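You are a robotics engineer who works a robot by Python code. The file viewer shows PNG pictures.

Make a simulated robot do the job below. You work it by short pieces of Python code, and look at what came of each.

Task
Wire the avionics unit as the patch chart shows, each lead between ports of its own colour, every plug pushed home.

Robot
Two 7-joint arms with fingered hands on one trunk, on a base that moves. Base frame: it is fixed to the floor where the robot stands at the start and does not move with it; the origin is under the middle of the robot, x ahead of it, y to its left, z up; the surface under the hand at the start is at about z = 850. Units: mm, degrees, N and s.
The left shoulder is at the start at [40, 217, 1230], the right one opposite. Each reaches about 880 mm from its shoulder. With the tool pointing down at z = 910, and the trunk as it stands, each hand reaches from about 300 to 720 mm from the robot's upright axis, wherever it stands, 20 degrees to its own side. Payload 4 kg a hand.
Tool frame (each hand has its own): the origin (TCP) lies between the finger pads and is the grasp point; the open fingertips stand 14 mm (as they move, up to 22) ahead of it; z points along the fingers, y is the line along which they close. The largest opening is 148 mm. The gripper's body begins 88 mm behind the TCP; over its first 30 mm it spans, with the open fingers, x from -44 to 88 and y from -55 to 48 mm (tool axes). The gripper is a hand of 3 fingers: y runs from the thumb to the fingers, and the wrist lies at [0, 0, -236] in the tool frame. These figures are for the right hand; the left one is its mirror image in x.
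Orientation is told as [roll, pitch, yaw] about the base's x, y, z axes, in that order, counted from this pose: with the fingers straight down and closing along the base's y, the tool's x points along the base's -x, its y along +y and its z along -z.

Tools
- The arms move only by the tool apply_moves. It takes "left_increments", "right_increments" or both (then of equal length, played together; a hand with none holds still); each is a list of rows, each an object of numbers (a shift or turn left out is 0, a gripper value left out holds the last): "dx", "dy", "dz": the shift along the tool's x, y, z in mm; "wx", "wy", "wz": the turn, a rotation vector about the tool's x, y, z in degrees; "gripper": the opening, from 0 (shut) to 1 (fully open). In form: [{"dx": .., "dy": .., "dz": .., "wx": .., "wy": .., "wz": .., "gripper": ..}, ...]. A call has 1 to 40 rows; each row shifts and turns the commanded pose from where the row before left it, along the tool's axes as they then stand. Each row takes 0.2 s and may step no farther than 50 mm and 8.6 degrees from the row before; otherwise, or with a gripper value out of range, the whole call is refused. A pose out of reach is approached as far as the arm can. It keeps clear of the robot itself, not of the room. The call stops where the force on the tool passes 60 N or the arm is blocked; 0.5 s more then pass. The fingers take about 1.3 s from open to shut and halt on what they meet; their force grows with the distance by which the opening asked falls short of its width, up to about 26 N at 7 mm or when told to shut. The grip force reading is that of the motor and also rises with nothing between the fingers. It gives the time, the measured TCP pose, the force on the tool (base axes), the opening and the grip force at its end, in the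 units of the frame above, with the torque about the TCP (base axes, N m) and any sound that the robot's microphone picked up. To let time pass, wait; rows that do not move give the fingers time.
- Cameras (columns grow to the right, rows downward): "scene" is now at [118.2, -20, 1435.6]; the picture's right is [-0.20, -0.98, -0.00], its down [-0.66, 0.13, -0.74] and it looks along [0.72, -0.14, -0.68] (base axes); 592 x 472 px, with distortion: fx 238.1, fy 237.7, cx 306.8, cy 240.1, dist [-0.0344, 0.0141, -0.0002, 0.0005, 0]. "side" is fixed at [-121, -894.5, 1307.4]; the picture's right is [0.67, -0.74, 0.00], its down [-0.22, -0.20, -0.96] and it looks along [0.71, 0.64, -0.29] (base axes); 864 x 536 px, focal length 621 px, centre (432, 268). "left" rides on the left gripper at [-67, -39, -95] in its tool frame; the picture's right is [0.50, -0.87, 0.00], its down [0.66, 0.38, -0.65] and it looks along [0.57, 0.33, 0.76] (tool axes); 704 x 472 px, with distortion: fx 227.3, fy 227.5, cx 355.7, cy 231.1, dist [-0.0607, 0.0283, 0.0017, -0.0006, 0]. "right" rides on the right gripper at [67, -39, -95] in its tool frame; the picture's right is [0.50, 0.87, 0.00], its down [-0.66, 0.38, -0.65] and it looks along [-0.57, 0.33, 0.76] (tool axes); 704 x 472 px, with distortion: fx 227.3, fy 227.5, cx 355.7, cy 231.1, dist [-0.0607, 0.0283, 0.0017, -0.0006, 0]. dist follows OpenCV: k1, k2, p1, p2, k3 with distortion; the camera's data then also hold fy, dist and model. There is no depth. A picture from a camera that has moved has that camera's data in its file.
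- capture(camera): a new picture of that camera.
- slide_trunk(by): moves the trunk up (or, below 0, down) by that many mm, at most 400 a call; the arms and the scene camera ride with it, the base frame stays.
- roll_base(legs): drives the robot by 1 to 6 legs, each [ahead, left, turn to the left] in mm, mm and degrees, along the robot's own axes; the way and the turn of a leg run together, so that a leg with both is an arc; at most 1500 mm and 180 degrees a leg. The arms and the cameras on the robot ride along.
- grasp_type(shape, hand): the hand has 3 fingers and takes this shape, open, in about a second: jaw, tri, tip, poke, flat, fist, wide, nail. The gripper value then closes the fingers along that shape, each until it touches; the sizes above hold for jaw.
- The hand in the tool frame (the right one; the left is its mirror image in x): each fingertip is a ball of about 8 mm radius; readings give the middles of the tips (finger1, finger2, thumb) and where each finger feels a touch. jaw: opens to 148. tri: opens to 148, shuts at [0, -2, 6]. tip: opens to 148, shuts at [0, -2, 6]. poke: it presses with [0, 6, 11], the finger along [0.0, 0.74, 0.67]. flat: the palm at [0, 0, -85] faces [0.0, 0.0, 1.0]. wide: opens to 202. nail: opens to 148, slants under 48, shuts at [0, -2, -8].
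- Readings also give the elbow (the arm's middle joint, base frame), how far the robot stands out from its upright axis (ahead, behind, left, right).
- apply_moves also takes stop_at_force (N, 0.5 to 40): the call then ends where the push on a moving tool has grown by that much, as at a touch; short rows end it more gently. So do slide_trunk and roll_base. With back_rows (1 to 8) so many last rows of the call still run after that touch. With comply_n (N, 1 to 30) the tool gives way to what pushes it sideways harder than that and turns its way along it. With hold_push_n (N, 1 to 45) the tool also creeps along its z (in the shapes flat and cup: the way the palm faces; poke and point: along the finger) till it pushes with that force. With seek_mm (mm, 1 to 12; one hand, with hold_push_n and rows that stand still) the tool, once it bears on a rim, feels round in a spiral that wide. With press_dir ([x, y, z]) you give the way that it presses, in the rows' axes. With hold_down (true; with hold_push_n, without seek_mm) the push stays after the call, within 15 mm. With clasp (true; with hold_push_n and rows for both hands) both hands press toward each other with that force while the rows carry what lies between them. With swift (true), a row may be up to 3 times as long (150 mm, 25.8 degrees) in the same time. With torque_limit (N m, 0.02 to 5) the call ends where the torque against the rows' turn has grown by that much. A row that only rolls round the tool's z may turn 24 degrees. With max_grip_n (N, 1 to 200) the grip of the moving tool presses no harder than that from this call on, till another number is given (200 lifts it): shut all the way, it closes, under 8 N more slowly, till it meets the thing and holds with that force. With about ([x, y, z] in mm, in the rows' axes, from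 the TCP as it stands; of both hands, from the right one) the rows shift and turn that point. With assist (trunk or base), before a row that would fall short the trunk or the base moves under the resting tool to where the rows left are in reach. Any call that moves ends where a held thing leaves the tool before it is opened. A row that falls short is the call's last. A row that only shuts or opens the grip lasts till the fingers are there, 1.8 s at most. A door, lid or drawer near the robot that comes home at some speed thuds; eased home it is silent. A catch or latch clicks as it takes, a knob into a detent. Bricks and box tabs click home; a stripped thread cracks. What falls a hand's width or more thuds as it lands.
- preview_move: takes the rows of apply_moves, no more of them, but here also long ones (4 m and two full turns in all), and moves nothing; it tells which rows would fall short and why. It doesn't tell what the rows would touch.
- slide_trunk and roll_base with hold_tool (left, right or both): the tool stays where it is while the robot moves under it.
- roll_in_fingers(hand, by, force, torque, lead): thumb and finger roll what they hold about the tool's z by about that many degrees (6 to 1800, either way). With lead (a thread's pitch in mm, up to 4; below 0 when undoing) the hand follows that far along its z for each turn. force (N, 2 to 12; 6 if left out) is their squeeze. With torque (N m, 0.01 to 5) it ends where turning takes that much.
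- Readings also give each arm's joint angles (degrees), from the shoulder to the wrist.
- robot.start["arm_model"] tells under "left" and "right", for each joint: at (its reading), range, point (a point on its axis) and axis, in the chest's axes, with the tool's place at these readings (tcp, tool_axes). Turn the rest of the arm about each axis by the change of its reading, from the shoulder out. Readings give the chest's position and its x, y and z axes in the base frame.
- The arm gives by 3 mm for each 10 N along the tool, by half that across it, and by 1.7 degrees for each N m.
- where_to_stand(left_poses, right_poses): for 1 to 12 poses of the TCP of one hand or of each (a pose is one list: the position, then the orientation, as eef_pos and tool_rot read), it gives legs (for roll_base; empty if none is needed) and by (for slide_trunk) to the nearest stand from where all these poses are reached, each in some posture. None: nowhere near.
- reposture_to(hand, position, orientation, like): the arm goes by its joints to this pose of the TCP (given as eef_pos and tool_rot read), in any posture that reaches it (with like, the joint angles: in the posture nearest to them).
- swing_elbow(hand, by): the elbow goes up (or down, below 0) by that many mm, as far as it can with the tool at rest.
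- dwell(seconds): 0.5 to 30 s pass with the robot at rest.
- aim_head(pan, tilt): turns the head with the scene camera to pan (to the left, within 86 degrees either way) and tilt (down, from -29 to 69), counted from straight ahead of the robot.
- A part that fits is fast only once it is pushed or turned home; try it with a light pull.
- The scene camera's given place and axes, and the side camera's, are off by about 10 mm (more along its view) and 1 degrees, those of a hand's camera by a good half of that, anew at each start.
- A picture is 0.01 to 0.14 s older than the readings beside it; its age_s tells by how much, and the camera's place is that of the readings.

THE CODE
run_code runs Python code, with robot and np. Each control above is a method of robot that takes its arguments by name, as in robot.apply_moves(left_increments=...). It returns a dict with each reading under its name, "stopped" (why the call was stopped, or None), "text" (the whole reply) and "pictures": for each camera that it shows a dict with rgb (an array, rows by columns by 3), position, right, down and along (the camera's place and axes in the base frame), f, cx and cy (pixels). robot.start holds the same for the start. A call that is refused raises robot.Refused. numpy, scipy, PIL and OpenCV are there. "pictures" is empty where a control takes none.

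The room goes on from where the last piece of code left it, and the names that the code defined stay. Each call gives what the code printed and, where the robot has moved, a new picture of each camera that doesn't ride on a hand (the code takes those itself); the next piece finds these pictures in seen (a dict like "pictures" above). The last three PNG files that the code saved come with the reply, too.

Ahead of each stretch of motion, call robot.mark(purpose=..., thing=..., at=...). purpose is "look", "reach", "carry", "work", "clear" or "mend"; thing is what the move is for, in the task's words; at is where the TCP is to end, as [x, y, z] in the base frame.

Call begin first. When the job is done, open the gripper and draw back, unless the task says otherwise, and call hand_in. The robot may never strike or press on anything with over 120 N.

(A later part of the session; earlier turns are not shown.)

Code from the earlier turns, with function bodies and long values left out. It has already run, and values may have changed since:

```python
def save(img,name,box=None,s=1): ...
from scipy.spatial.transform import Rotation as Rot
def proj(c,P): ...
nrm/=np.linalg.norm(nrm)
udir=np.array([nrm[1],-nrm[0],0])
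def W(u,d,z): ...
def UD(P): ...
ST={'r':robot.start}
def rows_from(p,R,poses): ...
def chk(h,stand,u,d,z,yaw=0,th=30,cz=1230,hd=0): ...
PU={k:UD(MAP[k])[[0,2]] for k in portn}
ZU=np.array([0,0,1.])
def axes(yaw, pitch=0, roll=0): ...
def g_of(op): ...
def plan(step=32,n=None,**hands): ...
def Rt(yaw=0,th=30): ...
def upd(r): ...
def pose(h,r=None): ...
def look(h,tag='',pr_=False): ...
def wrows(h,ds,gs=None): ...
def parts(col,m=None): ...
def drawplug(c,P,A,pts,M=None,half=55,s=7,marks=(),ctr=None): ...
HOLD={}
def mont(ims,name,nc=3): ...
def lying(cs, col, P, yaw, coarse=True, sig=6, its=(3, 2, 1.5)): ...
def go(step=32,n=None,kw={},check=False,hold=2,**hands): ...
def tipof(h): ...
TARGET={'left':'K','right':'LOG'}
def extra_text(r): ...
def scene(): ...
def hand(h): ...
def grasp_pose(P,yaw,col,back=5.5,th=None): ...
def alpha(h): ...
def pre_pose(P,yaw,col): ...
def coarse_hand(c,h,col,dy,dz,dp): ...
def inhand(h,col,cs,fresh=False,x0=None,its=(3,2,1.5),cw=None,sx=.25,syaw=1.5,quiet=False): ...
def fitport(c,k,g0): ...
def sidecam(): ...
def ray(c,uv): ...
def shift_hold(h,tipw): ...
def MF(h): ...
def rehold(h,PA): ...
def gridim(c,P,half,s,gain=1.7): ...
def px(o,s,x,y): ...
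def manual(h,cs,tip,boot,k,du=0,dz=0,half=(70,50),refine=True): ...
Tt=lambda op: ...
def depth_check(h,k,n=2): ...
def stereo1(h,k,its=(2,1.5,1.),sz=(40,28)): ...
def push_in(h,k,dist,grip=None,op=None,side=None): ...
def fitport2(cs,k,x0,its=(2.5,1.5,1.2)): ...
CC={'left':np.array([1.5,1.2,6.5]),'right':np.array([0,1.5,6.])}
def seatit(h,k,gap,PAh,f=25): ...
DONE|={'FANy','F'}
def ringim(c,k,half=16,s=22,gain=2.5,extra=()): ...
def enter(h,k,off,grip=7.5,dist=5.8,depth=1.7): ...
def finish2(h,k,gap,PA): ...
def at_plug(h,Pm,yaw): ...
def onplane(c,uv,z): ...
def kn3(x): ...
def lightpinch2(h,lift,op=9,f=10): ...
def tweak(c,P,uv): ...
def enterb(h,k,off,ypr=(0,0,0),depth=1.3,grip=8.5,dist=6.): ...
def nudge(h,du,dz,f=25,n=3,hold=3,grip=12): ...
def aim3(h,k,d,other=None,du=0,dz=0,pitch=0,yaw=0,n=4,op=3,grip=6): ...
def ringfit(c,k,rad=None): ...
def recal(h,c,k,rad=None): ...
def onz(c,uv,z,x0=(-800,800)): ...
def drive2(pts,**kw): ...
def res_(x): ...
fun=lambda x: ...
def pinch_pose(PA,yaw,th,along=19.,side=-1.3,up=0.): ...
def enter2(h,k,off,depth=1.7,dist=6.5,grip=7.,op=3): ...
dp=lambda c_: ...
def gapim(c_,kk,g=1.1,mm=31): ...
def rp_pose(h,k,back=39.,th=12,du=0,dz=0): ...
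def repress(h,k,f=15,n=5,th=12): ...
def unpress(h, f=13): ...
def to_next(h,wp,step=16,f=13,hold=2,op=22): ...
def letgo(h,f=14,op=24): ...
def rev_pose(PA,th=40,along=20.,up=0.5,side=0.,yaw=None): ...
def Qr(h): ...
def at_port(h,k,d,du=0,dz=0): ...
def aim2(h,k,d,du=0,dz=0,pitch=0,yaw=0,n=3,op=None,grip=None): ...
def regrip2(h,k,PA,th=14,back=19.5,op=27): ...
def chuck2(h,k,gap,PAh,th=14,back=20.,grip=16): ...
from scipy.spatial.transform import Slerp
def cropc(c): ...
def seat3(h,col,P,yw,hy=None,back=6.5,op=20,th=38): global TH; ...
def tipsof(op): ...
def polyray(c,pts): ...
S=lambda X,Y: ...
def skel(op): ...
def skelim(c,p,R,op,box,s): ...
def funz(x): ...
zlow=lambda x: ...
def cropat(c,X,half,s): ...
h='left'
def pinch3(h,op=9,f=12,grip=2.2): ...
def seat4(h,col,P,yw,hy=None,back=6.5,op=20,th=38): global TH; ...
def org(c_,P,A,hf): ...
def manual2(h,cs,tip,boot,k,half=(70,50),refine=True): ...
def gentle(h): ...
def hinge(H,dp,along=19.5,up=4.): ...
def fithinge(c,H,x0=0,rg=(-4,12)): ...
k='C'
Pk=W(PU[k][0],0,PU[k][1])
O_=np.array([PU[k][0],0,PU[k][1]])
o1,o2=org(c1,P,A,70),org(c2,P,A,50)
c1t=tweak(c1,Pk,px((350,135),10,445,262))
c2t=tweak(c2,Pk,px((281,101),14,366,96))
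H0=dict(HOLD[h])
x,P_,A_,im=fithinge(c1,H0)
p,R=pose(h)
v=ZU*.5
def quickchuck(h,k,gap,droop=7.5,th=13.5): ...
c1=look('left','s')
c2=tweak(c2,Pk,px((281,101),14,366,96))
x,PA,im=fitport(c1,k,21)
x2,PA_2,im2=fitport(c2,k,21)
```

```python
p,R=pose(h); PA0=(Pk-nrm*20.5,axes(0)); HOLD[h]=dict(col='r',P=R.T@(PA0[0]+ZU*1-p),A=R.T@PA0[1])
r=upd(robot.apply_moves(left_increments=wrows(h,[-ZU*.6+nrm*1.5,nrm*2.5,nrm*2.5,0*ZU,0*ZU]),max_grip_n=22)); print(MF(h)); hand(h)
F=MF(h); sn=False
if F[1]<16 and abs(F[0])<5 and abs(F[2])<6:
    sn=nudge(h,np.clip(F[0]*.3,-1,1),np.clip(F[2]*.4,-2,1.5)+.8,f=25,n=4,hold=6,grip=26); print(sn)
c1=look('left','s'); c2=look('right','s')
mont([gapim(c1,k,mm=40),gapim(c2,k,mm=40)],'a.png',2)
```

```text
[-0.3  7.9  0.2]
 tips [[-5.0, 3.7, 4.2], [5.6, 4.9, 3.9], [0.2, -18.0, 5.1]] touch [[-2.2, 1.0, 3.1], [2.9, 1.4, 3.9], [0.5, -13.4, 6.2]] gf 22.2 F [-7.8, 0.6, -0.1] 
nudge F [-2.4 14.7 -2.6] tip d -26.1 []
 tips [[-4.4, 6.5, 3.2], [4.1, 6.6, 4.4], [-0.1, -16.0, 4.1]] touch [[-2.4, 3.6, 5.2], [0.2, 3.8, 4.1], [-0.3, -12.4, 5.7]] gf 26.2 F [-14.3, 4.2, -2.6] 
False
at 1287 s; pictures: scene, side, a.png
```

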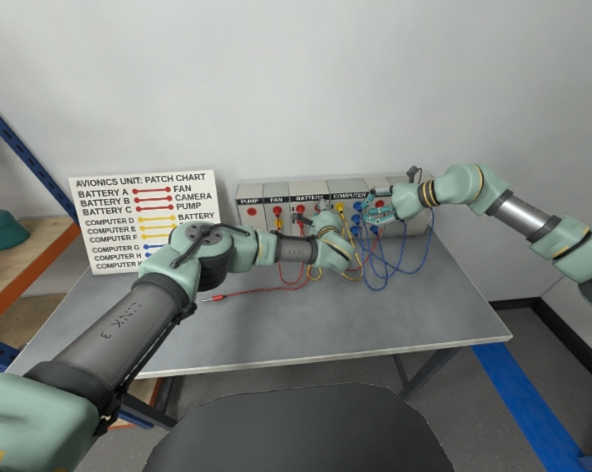

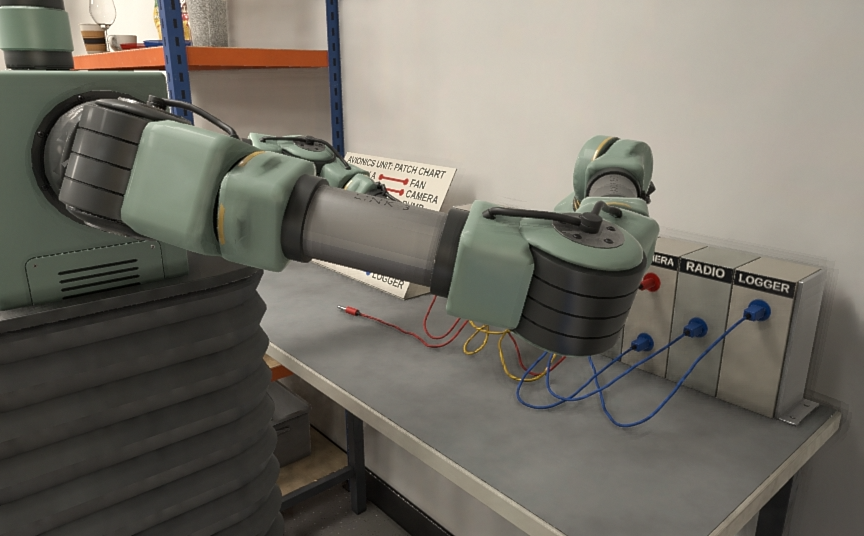

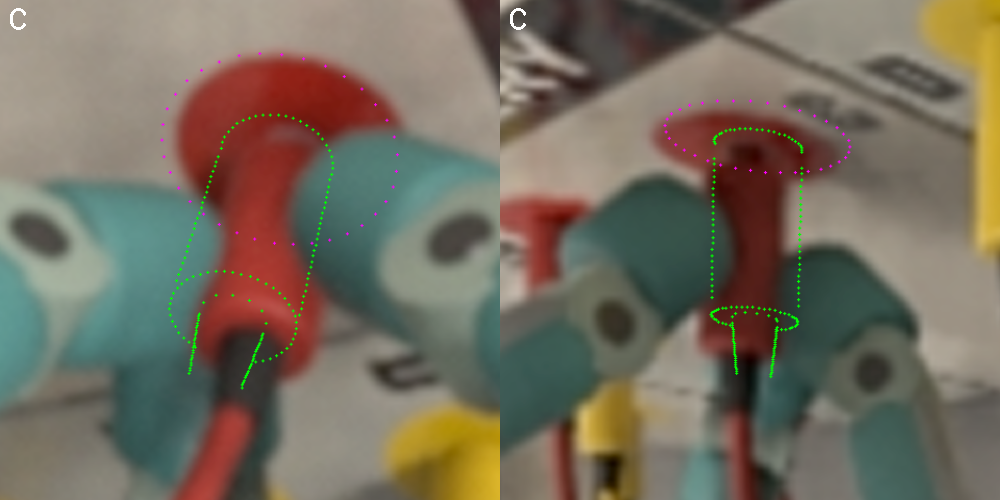

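```python
sn=nudge(h,-.7,-.6,f=27,n=2,hold=5,grip=26); print(sn); print(ST['r']['text'][:600])
c1=look('left','s'); c2=look('right','s')
mont([gapim(c1,k,mm=40),gapim(c2,k,mm=40)],'a.png',2)
```

```text
nudge F [-4.4 26.6 -0.2] tip d -33.4 ['heard: snap']
 tips [[-4.0, 6.7, 3.7], [4.1, 6.6, 4.4], [0.6, -15.8, 1.9]] touch [[-0.9, 5.0, 4.1], [0.6, 4.3, 5.0], [0.4, -11.1, 3.6]] gf 26.5 F [-25.9, 7.6, -0.2] snap
True
t: 1288.2
left_eef_pos: [788.0, -341.3, 997.1]
left_tool_rot: [-76.7, 0.2, 82.9]
left_wrist_force: [-25.9, 7.6, -0.2]
left_mean force: [-21.99, 6.47, 0.28]
left_moment: [-0.06, -0.22, 0.04]
left_opening: 15.9
left_finger_force: 26.5
left_shape: jaw
left_fingertips: [[-4.0, 6.7, 3.7], [4.1, 6.6, 4.4], [0.6, -15.8, 1.9]]
left_touch: [[-0.9, 5.0, 4.1], [0.6, 4.3, 5.0], [0.4, -11.1, 3.6]]
left_joint angles: [80.9, -9.2, -112.7, 63.6, 31.9, -83.5, -45.7]
left_elbow: [489.6, -63.1, 1161.8]
right_eef_pos: [687.1, -453.4, 1053.4]
right_tool_rot: [-52.2, 0.4, 131.4]
right_wrist_force: [-0.3, 0.4, 0.0]
at 1288 s; pictures: scene, side, a.png
```

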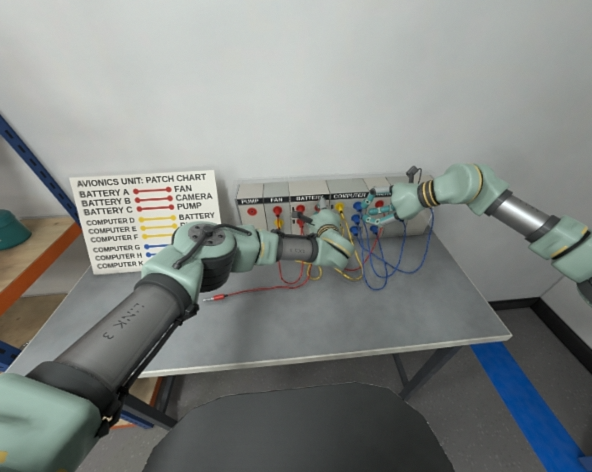

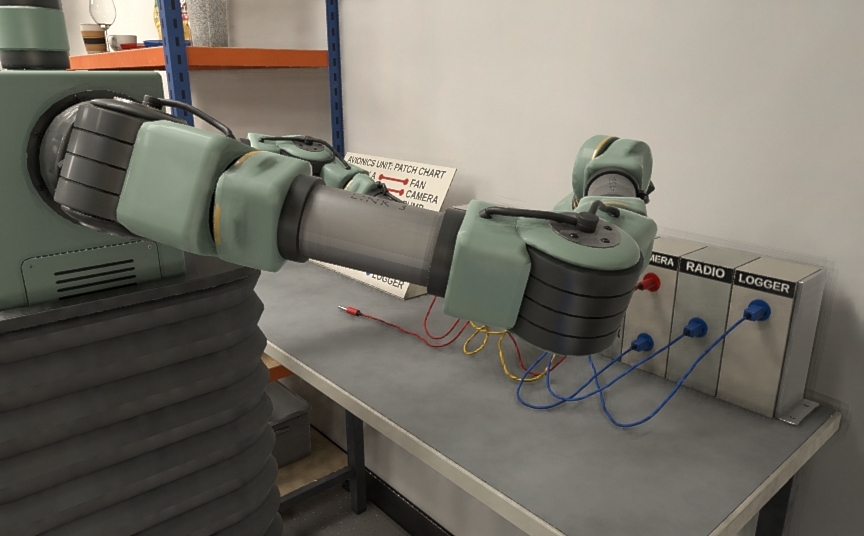

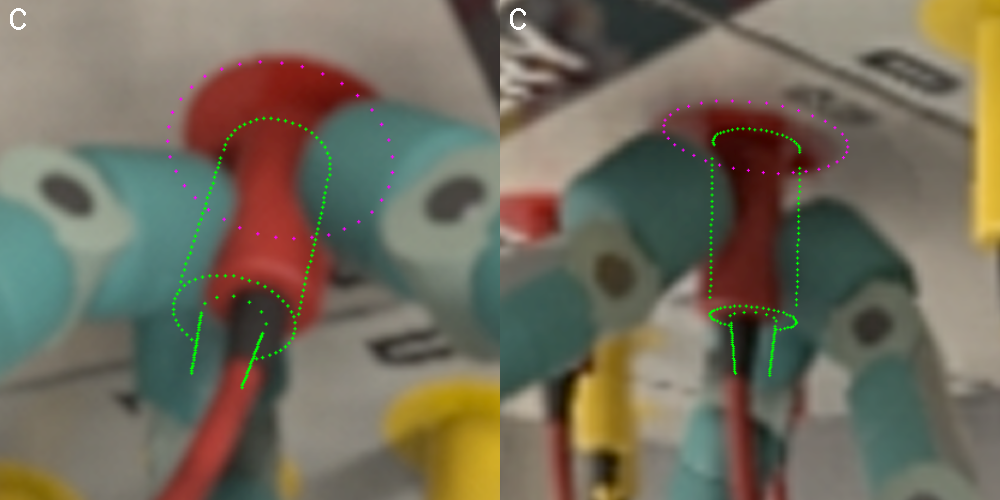

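```python
ok=gentle(h); print(ok); hand(h)
p0,R0=pose(h); robot.mark(purpose='clear',thing='red plug in BATTERY C',at=list(p0-nrm*70+ZU*45))
r=upd(robot.apply_moves(left_increments=wrows(h,[nrm*1.4,0*ZU,ZU*7-nrm*5,ZU*11-nrm*14,ZU*12-nrm*20,ZU*10-nrm*20,ZU*5-nrm*11,0*ZU],[None,g_of(30)]+[None]*6),max_grip_n=16)); hand(h); print(extra_text(r))
HOLD.pop(h,None); DONE.add(k); TARGET.pop(h,None)
c1=look('left','rel'); c2=look('right','s'); cs=scene(); sd=sidecam(); sd['hand']='side'
mont([gapim(c2,kk) for kk in ('C','A','FANr','D','E','F')],'a.png',3); print(UD(pose(h)[0]),UD(pose('right')[0]))
P1,y1,i1=lying([sd,cs],'r',W(-120,218,855),90)
mont(i1,'b.png',2); print(ST['r']['right_joint angles'],UD(ST['r']['right_elbow']))
```

```text
eased [ 2.7 -0.6 -1.1] []
pull F [ 3.4 -2.7 -1. ] went back 0.2 []
True
 tips [[-4.0, 6.7, 3.7], [3.9, 7.6, 4.2], [0.0, -17.0, 4.3]] touch [[-1.6, 3.7, 4.0], [1.4, 3.9, 3.6], [-0.1, -11.4, 4.9]] gf 25.9 F [2.3, -3.7, -1.0] 
 tips [[-20.8, 11.6, 5.9], [19.6, 12.3, 6.5], [0.4, -22.5, 6.3]] touch None gf 0.0 F [-0.7, 0.2, -0.8] 
[]
[ 210.    92.6 1042.3] [ 336.   105.9 1050.9]
lying r [-99.8 210.8 855.5] 96.9 n [194, 198]
[67.5, 54.9, -61.2, 93.4, -103.6, 58.5, -34.3] [ 601.6  476.5 1156.6]
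at 1294 s; pictures: scene, side, a.png, b.png
```

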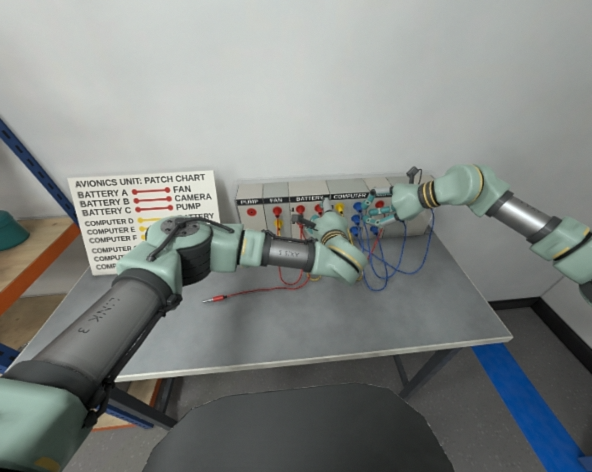

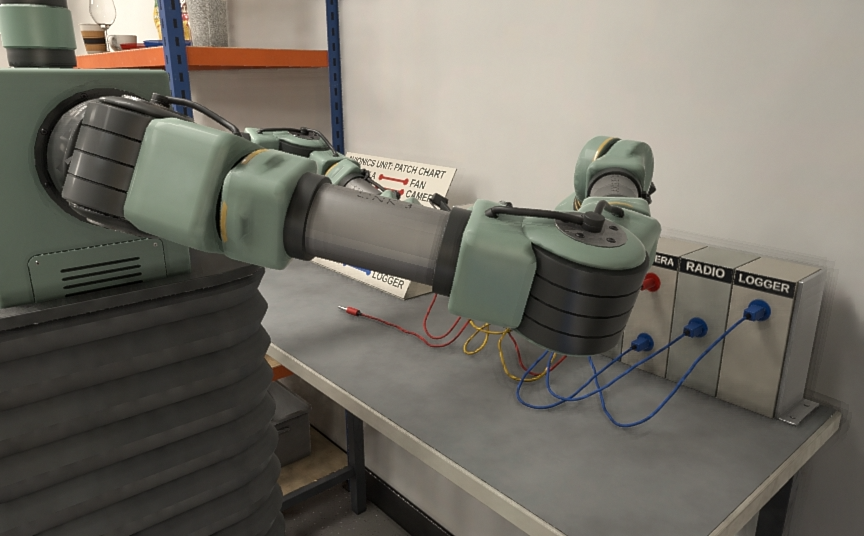

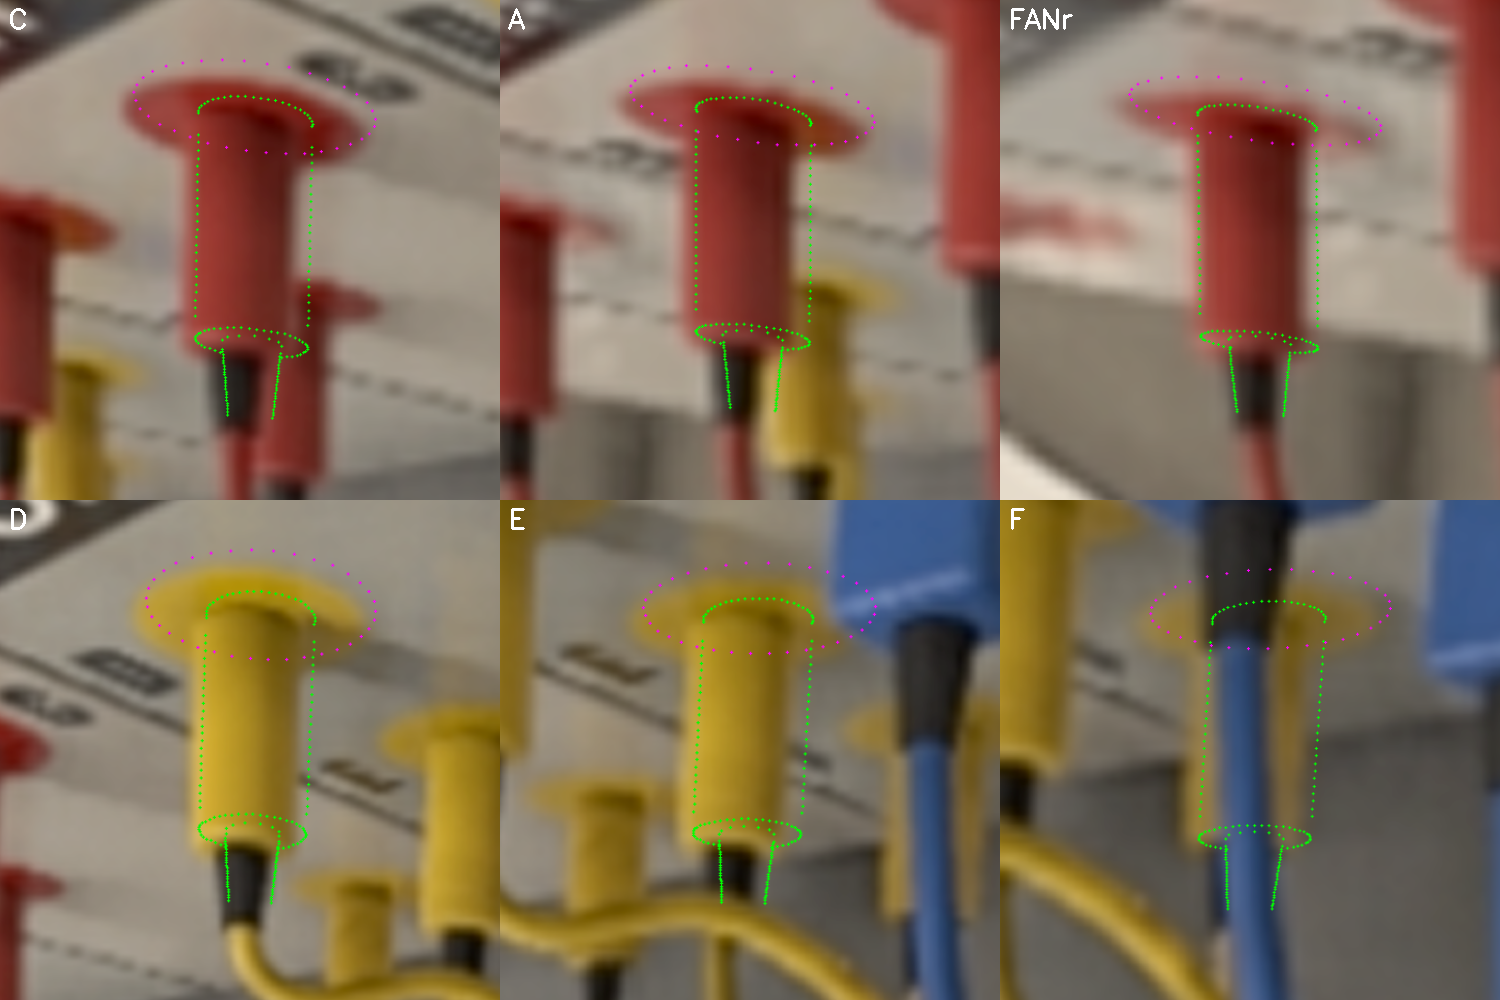

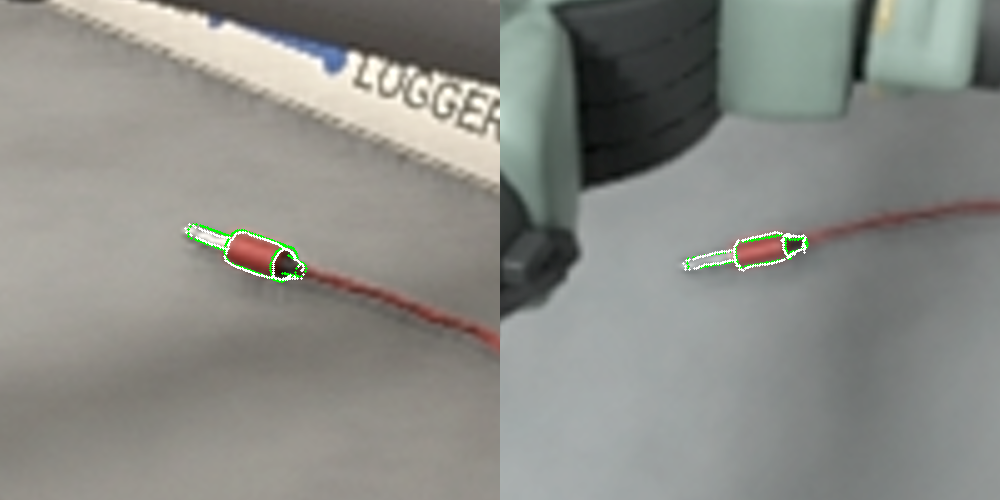

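```python
TH=37
pg,Rg=grasp_pose(P1,y1,'r',6,37); g=UD(pg); print(g)
for bu in (100,50,0,-40):
    f=lambda o:(bool(o[0]),o[1].tolist(),o[2].tolist(),float(o[3]),o[4])
    print(bu,f(chk('right',(bu,737),g[0],g[1],g[2],95,37)),'\n   ',f(chk('right',(bu,737),0,50,1005,0,52)),'\n   ',f(chk('right',(bu,737),0,22,999,0,14)),'\n   L',f(chk('left',(bu,737),-124,108,1052,-48,38)))
```

```text
[-93.9 210.  867.6]
100 (True, [73.0, 1.0, -106.0, 56.0, -48.0, 40.0, -87.0], [383.0, -195.0, 1119.0], 0.2, 24) 
    (True, [80.0, -8.0, -80.0, 56.0, 69.0, -92.0, -87.0], [388.0, -133.0, 1178.0], 0.26, 15) 
    (True, [63.0, -6.0, -80.0, 65.0, 9.0, -82.0, -71.0], [360.0, -148.0, 1075.0], 0.35, 17) 
   L (False, [48.0, 38.0, -22.0, 92.0, 100.0, -90.0, -172.0], [274.0, 434.0, 1057.0], 0.38, 0)
50 (True, [74.0, 9.0, -107.0, 63.0, -47.0, 40.0, -88.0], [385.0, -242.0, 1125.0], 0.22, 32) 
    (True, [80.0, 0.0, -79.0, 66.0, 70.0, -94.0, -85.0], [396.0, -187.0, 1172.0], 0.32, 23) 
    (True, [62.0, 2.0, -79.0, 74.0, 10.0, -83.0, -73.0], [362.0, -200.0, 1065.0], 0.4, 25) 
   L (True, [65.0, 48.0, -58.0, 96.0, 98.0, -62.0, -171.0], [283.0, 470.0, 1134.0], 0.29, 1)
0 (True, [74.0, 16.0, -106.0, 68.0, -48.0, 41.0, -90.0], [379.0, -287.0, 1127.0], 0.23, 39) 
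    (True, [79.0, 8.0, -79.0, 74.0, 71.0, -95.0, -86.0], [395.0, -237.0, 1168.0], 0.35, 31) 
    (True, [61.0, 10.0, -78.0, 81.0, 10.0, -82.0, -74.0], [358.0, -248.0, 1061.0], 0.41, 33) 
   L (True, [79.0, 46.0, -80.0, 98.0, 92.0, -48.0, -163.0], [307.0, 459.0, 1185.0], 0.23, 9)
-40 (True, [73.0, 21.0, -104.0, 71.0, -50.0, 44.0, -93.0], [370.0, -320.0, 1125.0], 0.24, 43) 
    (True, [79.0, 14.0, -78.0, 79.0, 72.0, -95.0, -87.0], [391.0, -274.0, 1166.0], 0.37, 37) 
    (True, [60.0, 16.0, -77.0, 86.0, 10.0, -80.0, -75.0], [352.0, -285.0, 1060.0], 0.41, 39) 
   L (True, [86.0, 42.0, -91.0, 98.0, 86.0, -42.0, -154.0], [328.0, 438.0, 1213.0], 0.2, 18)
at 1294 s; pictures: none, as the robot has not moved
```

```python
h='right'; k='PUMPr'; Pk=W(PU[k][0],0,PU[k][1]); O_=np.array([PU[k][0],0,PU[k][1]])
pp,Rp=pre_pose(P1,y1,'r'); pp=pp+axes(y1)[:,0]*7+ZU*6
wpR=[(W(300,170,1045),Rt(55,38)),(W(120,222,1000),Rt(76,37)),(pp+ZU*36+udir*26,Rt(93,37)),(pp,Rp)]
wpL=[(W(120,130,1052),Rt(-8,22)),(W(-60,128,1054),Rt(-34,33)),(W(-126,108,1052),Rt(-48,38))]
rows=plan(32,None,left=dict(wp=wpL),right=dict(wp=wpR)); print(len(rows['left_increments']))
print(robot.preview_move(**rows)['text'])
# least distance between the two hands' skeletons along the way
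def play(hh,rows):
    p,R=pose(hh); out=[]
    for r_ in rows:
        p=p+R@[r_['dx'],r_['dy'],r_['dz']]; R=R@Rot.from_rotvec(np.radians([r_['wx'],r_['wy'],r_['wz']])).as_matrix(); out.append((p,R))
    return out
def pts_(hh,p,R):
    sx=1 if hh=='right' else -1
    K=np.r_[np.concatenate(skel(26)),[[sx*67,-39,-95],[0,0,-110],[0,0,-170],[0,0,-236]]]; rad=np.r_[[10]*12,22,48,45,60]
    return p+K@R.T,rad
m=[]
for (a1,A1),(a2,A2) in zip(play('left',rows['left_increments']),play('right',rows['right_increments'])):
    X,r1=pts_('left',a1,A1); Y,r2=pts_('right',a2,A2); m.append((np.linalg.norm(X[:,None]-Y[None],axis=2)-r1[:,None]-r2[None]).min())
print(np.round(m))
```

```text
22
every row is in reach
left fingertips at the last pose, as now bent (base frame): [[758.0, 18.0, 1039.0], [725.0, -4.0, 1038.0], [753.0, -10.0, 1066.0]]
right fingertips at the last pose, as now bent (base frame): [[651.0, -33.0, 881.0], [620.0, -33.0, 881.0], [636.0, -17.0, 902.0]]
[56. 61. 66. 67. 66. 63. 59. 55. 51. 49. 48. 50. 51. 52. 50. 49. 52. 58. 61. 63. 67. 72.]
at 1294 s; pictures: scene, side
```

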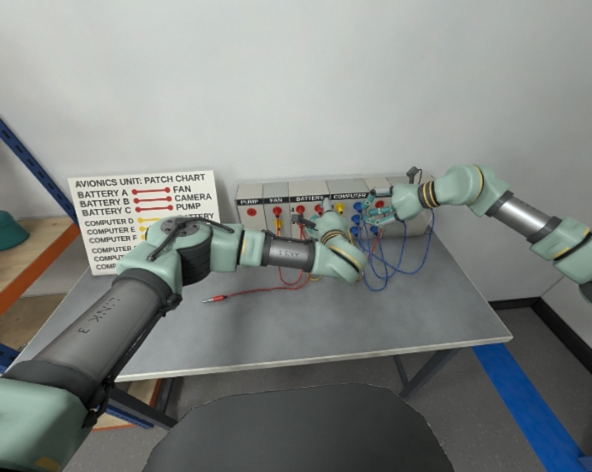

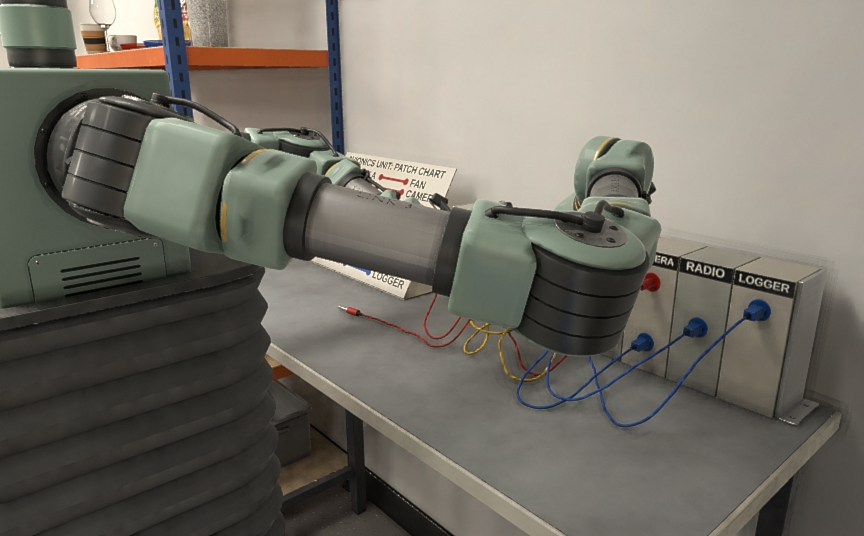

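```python
robot.mark(purpose='reach',thing='red plug for PUMP',at=list(pg))
r=go(28,kw=dict(max_grip_n=3),left=dict(wp=wpL),right=dict(wp=wpR)); hand(h); print(extra_text(r)); print(r['right_joint angles'],UD(r['right_elbow']),r['left_joint angles'],UD(r['left_elbow']))
c1=look('right','pre'); P1b,y1b,ims=lying([c1],'r',P1,y1,coarse=False,its=(6,4,3,2,1.5)); mont(ims,'a.png'); save(c1['rgb'],'r.png',s=2)
c2=look('left','s'); save(c2['rgb'],'l.png',s=2)
```

```text
tips [[15.2, 9.1, 5.9], [-16.1, 9.0, 6.3], [-0.4, -18.6, 6.6]] touch None gf 0.1 F [-0.1, 0.2, 0.6] 
[]
[61.7, 5.4, -74.0, 63.6, -94.7, 61.5, -74.5] [ 321.   373.8 1060.6] [44.8, 31.8, -10.1, 94.8, 99.5, -103.3, -171.4] [-302.9  457.3 1029.3]
lying r [-102.9  214.1  855.5] 93.1 n [86]
at 1302 s; pictures: scene, side, a.png, r.png, l.png
```

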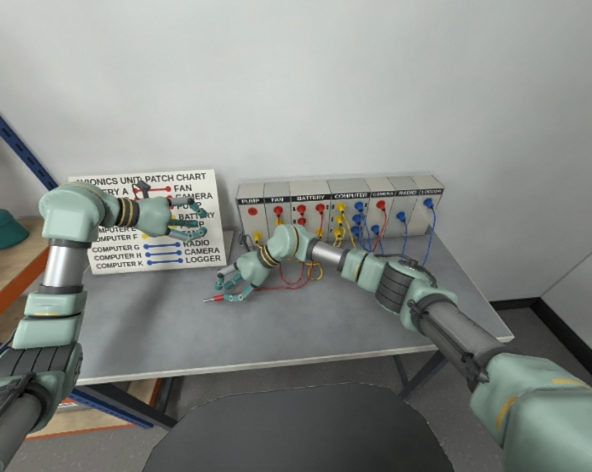

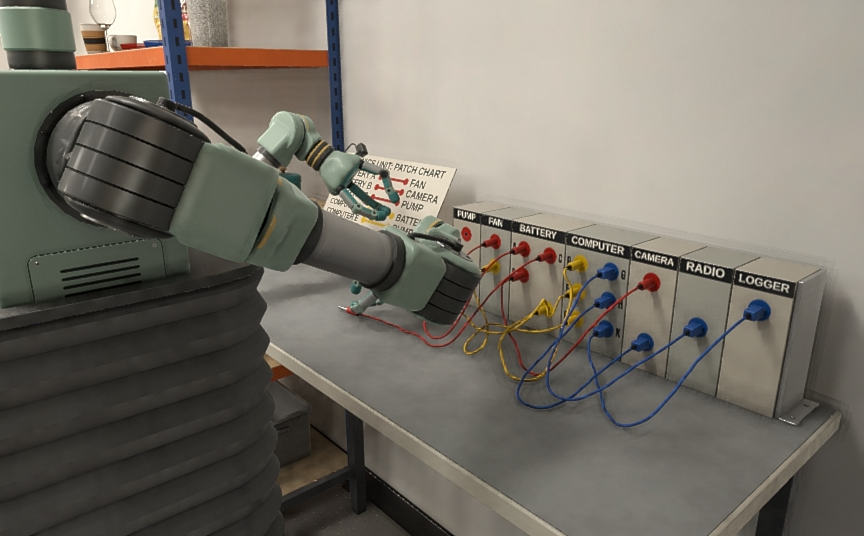

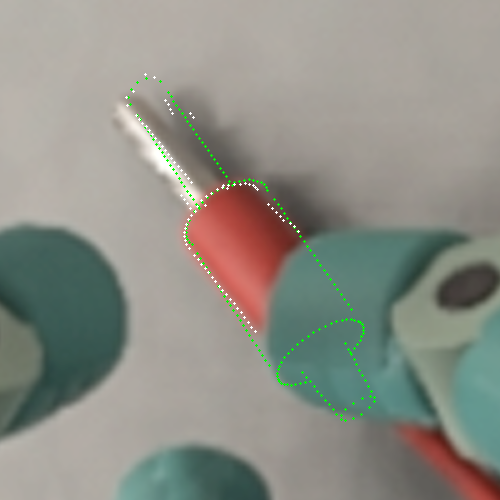

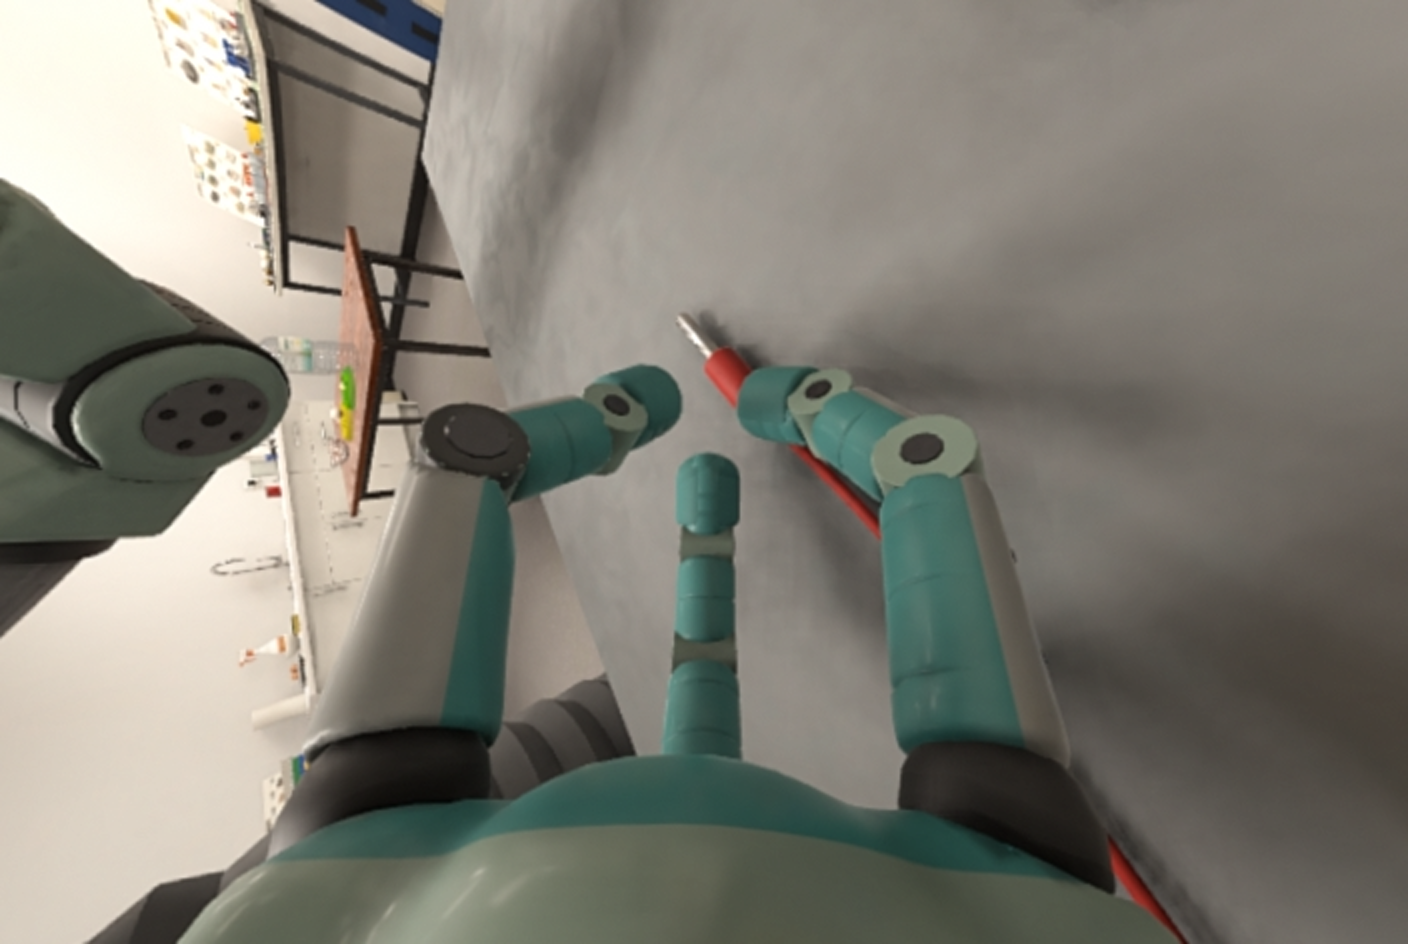

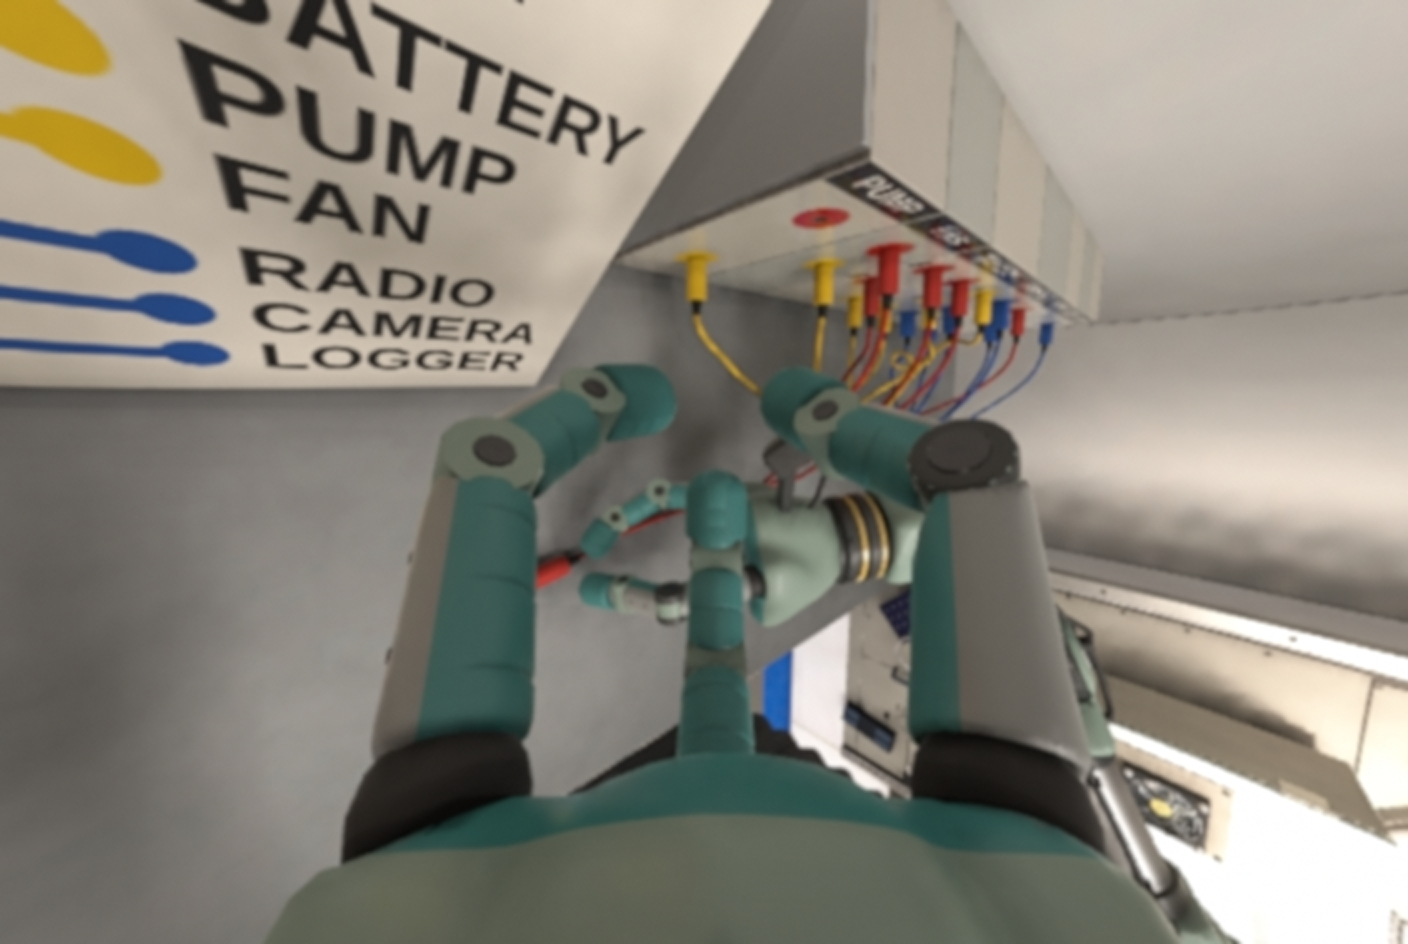

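```python
def onz(c,uv,z=855.5):
    v=ray(c,uv)[0]; return c['position']+v*(z-c['position'][2])/v[2]
A_=axes(y1b); o=org(c1,P1b+A_[:,0]*13.65,A_,50)
qt=onz(c1,px(o,5,119,101)); qf=onz(c1,px(o,5,222,222)); qc=onz(c1,[800/2,450/2],852.5)
print(UD(qt),UD(qf),UD(qc))
a=qt-qc; yw=np.degrees(np.arctan2(-a@udir,a@nrm)); print(yw)
Pm=qt-axes(yw)[:,0]*(29+13.65)
P1c,y1c,ims=lying([c1],'r',Pm,yw,coarse=False,its=(1.5,1.2,1.)); print(UD(Pm))
mont(ims+[drawplug(c1,Pm+axes(yw)[:,0]*13.65,axes(yw),parts('r'),half=50,s=5)],'a.png',2)
```

```text
[-148.1  221.6  855.5] [-117.   216.4  855.5] [-70.5 208.1 852.5]
99.82402396515253
lying r [-107.1  214.1  855.5] 98.6 n [80]
[-106.1  214.3  855.5]
at 1302 s; pictures: a.png
```

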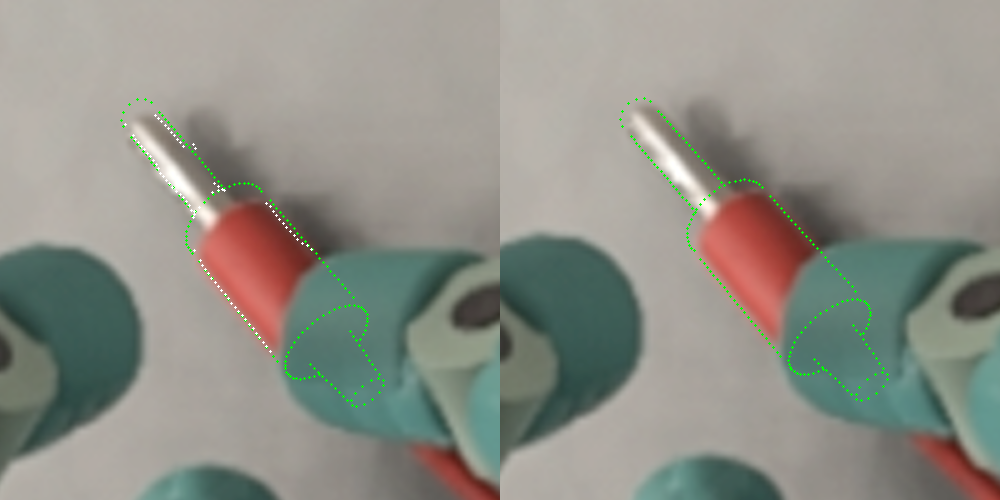

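```python
P1c=W(-102.4,213.5,855.5); y1c=98.6
ok,ims=seat4(h,'r',P1c,y1c,hy=97.5,back=6.5,th=37); TARGET[h]=k
if ok:
    free=pinch3(h,op=8.5); print('thumb free',free)
    robot.mark(purpose='carry',thing='red plug for PUMP',at=list(W(0,60,1005)))
    r=upd(robot.apply_moves(**{h+'_increments':wrows(h,[ZU*7,ZU*7,ZU*6,0*ZU])},max_grip_n=1.5)); hand(h)
    c=look(h,'held'); ims+=inhand(h,'r',[c],fresh=True); alpha(h); print(UD(pose(h)[0]))
mont(ims,'a.png',2)
```

```text
lying r [-101.9  212.8  855.5] 99.3 n [128]
seat: plug from pinch [ 6.4  0.1 -1.5] z -0.6
 tips [[14.4, 7.9, 5.0], [-15.0, 8.2, 5.3], [-0.4, -18.6, 6.6]] touch [[17.7, 15.0, 11.0], [-18.1, 14.4, 11.3], None] gf 0.1 F [-0.5, -0.6, 4.1] 
 tips [[15.1, 6.9, 4.2], [-15.3, 7.0, 4.7], [-0.4, -18.6, 6.6]] touch [[18.3, 12.9, 11.3], [-18.2, 14.2, 9.5], None] gf 0.0 F [-0.7, -2.1, 12.4] 
 tips [[13.1, 4.8, 3.5], [-12.8, 3.1, 4.0], [0.2, -14.0, 5.4]] touch [[11.2, 8.0, 7.9], [-11.2, 6.9, 7.9], None] gf 2.0 F [-0.4, -1.7, 4.6] 
thumb free True
 tips [[13.4, 7.4, 6.7], [-13.0, 5.4, 6.2], [0.1, -14.8, 5.0]] touch [[7.2, 8.3, 5.6], [-7.0, 8.0, 6.0], None] gf 2.0 F [-1.0, 0.4, -0.8] 
right in tool [-0.8 -2.7 23.2  0.2 -1.6 -0. ] n [132] | tip udz [-144.   218.7  867.3] ypr [97.4 -1.7 -0.1]
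 tips from plug front (along, side, up) [-18.9  -0.9   2.3] thumb [-7.8 -0.8 20.4] gap 26.4
[-96.9 211.9 880. ]
at 1309 s; pictures: scene, side, a.png
```

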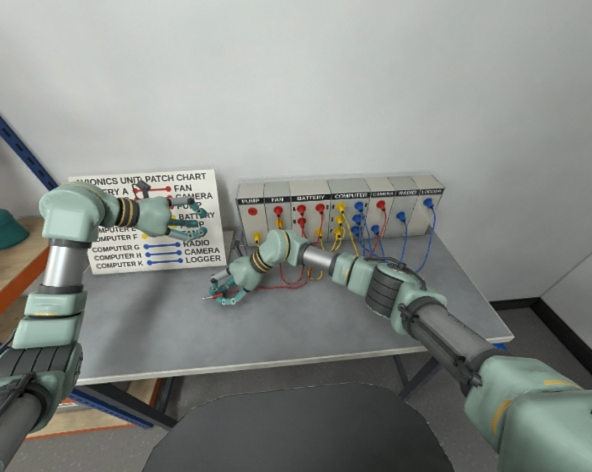

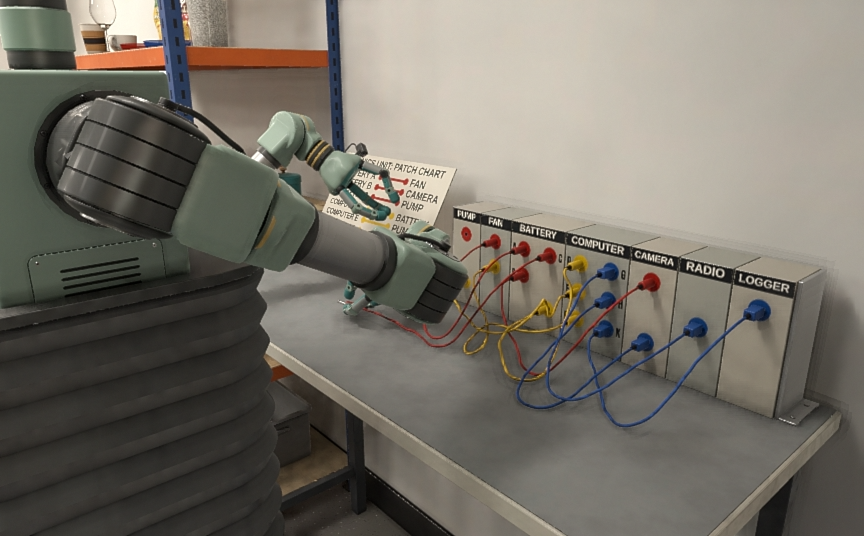

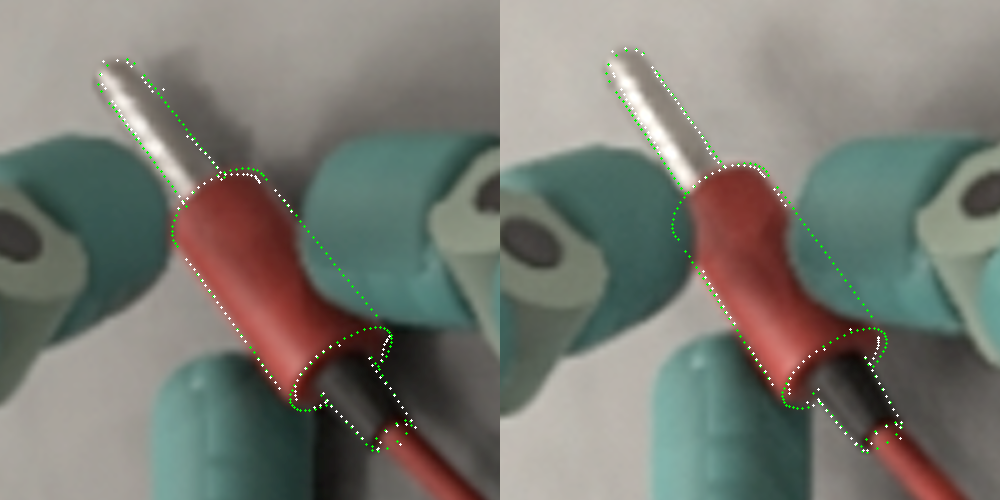

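```python
P_,A_=hinge(HOLD[h],7.); Hs=dict(HOLD[h]); HOLD[h]=dict(Hs,P=P_,A=A_); pE,RE=at_port(h,k,15,dz=-1); HOLD[h]=Hs
p0,R0=pose(h)
wp=[(p0+ZU*26+udir*10,Rt(92,37)),(W(-28,205,965),Rt(56,39)),(W(4,145,1004),Rt(13,42)),(pE-nrm*26+ZU*2,RE),(pE,RE)]
r=go(28,kw=dict(max_grip_n=2.1),right=dict(wp=wp)); hand(h); print(extra_text(r),r['right_joint angles'])
c1=look('right','s'); c2=look('left','s')
inhand(h,'r',[c1],x0=coarse_hand(c1,h,'r',np.arange(-8,1,.8),np.arange(19,26,.8),np.arange(-4,20,2.))); alpha(h); print(UD(tipof(h))-O_)
a=gridim(c1,Pk-nrm*12,35,10,gain=2); b=gridim(c2,Pk-nrm*20,25,14,gain=2)
mont([a,b],'b.png',2)
print(proj(c1,Pk),proj(c2,Pk),proj(c1,tipof(h)),proj(c2,tipof(h)))
p,R=pose(h); H=HOLD[h]; P=p+R@H['P']; A=R@H['A']; o1,o2=org(c1,P,A,70),org(c2,P,A,50)
mont([drawplug(c_,P,A,parts('r'),half=hf,s=s,marks=[Pk]) for c_,hf,s in((c1,70,5),(c2,50,7))],'a.png',2)
```

```text
tips [[13.4, 7.4, 6.7], [-13.0, 5.4, 6.2], [0.1, -14.8, 5.0]] touch [[6.8, 8.1, 6.5], [-6.9, 7.4, 6.9], None] gf 2.6 F [0.6, -0.9, -0.3] 
[] [96.3, -6.0, -112.4, 72.7, 73.7, -77.3, -62.6]
right in tool [-0.4 -6.  21.  -1.3 10.1  0. ] n [119] | tip udz [  4.2  15.4 999.3] ypr [-1.2  4.7 -0. ]
 tips from plug front (along, side, up) [-19.   -1.    2.2] thumb [-4.4 -0.7 17.7] gap 26.4
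[ 4.2 15.4  2.3]
origin 283 133 scale 10
origin 384 103 scale 14
[[309.4 157.4]] [[409.8 108.6]] [[320.7 166.6]] [[413.5 124. ]]
at 1323 s; pictures: scene, side, b.png, a.png
```

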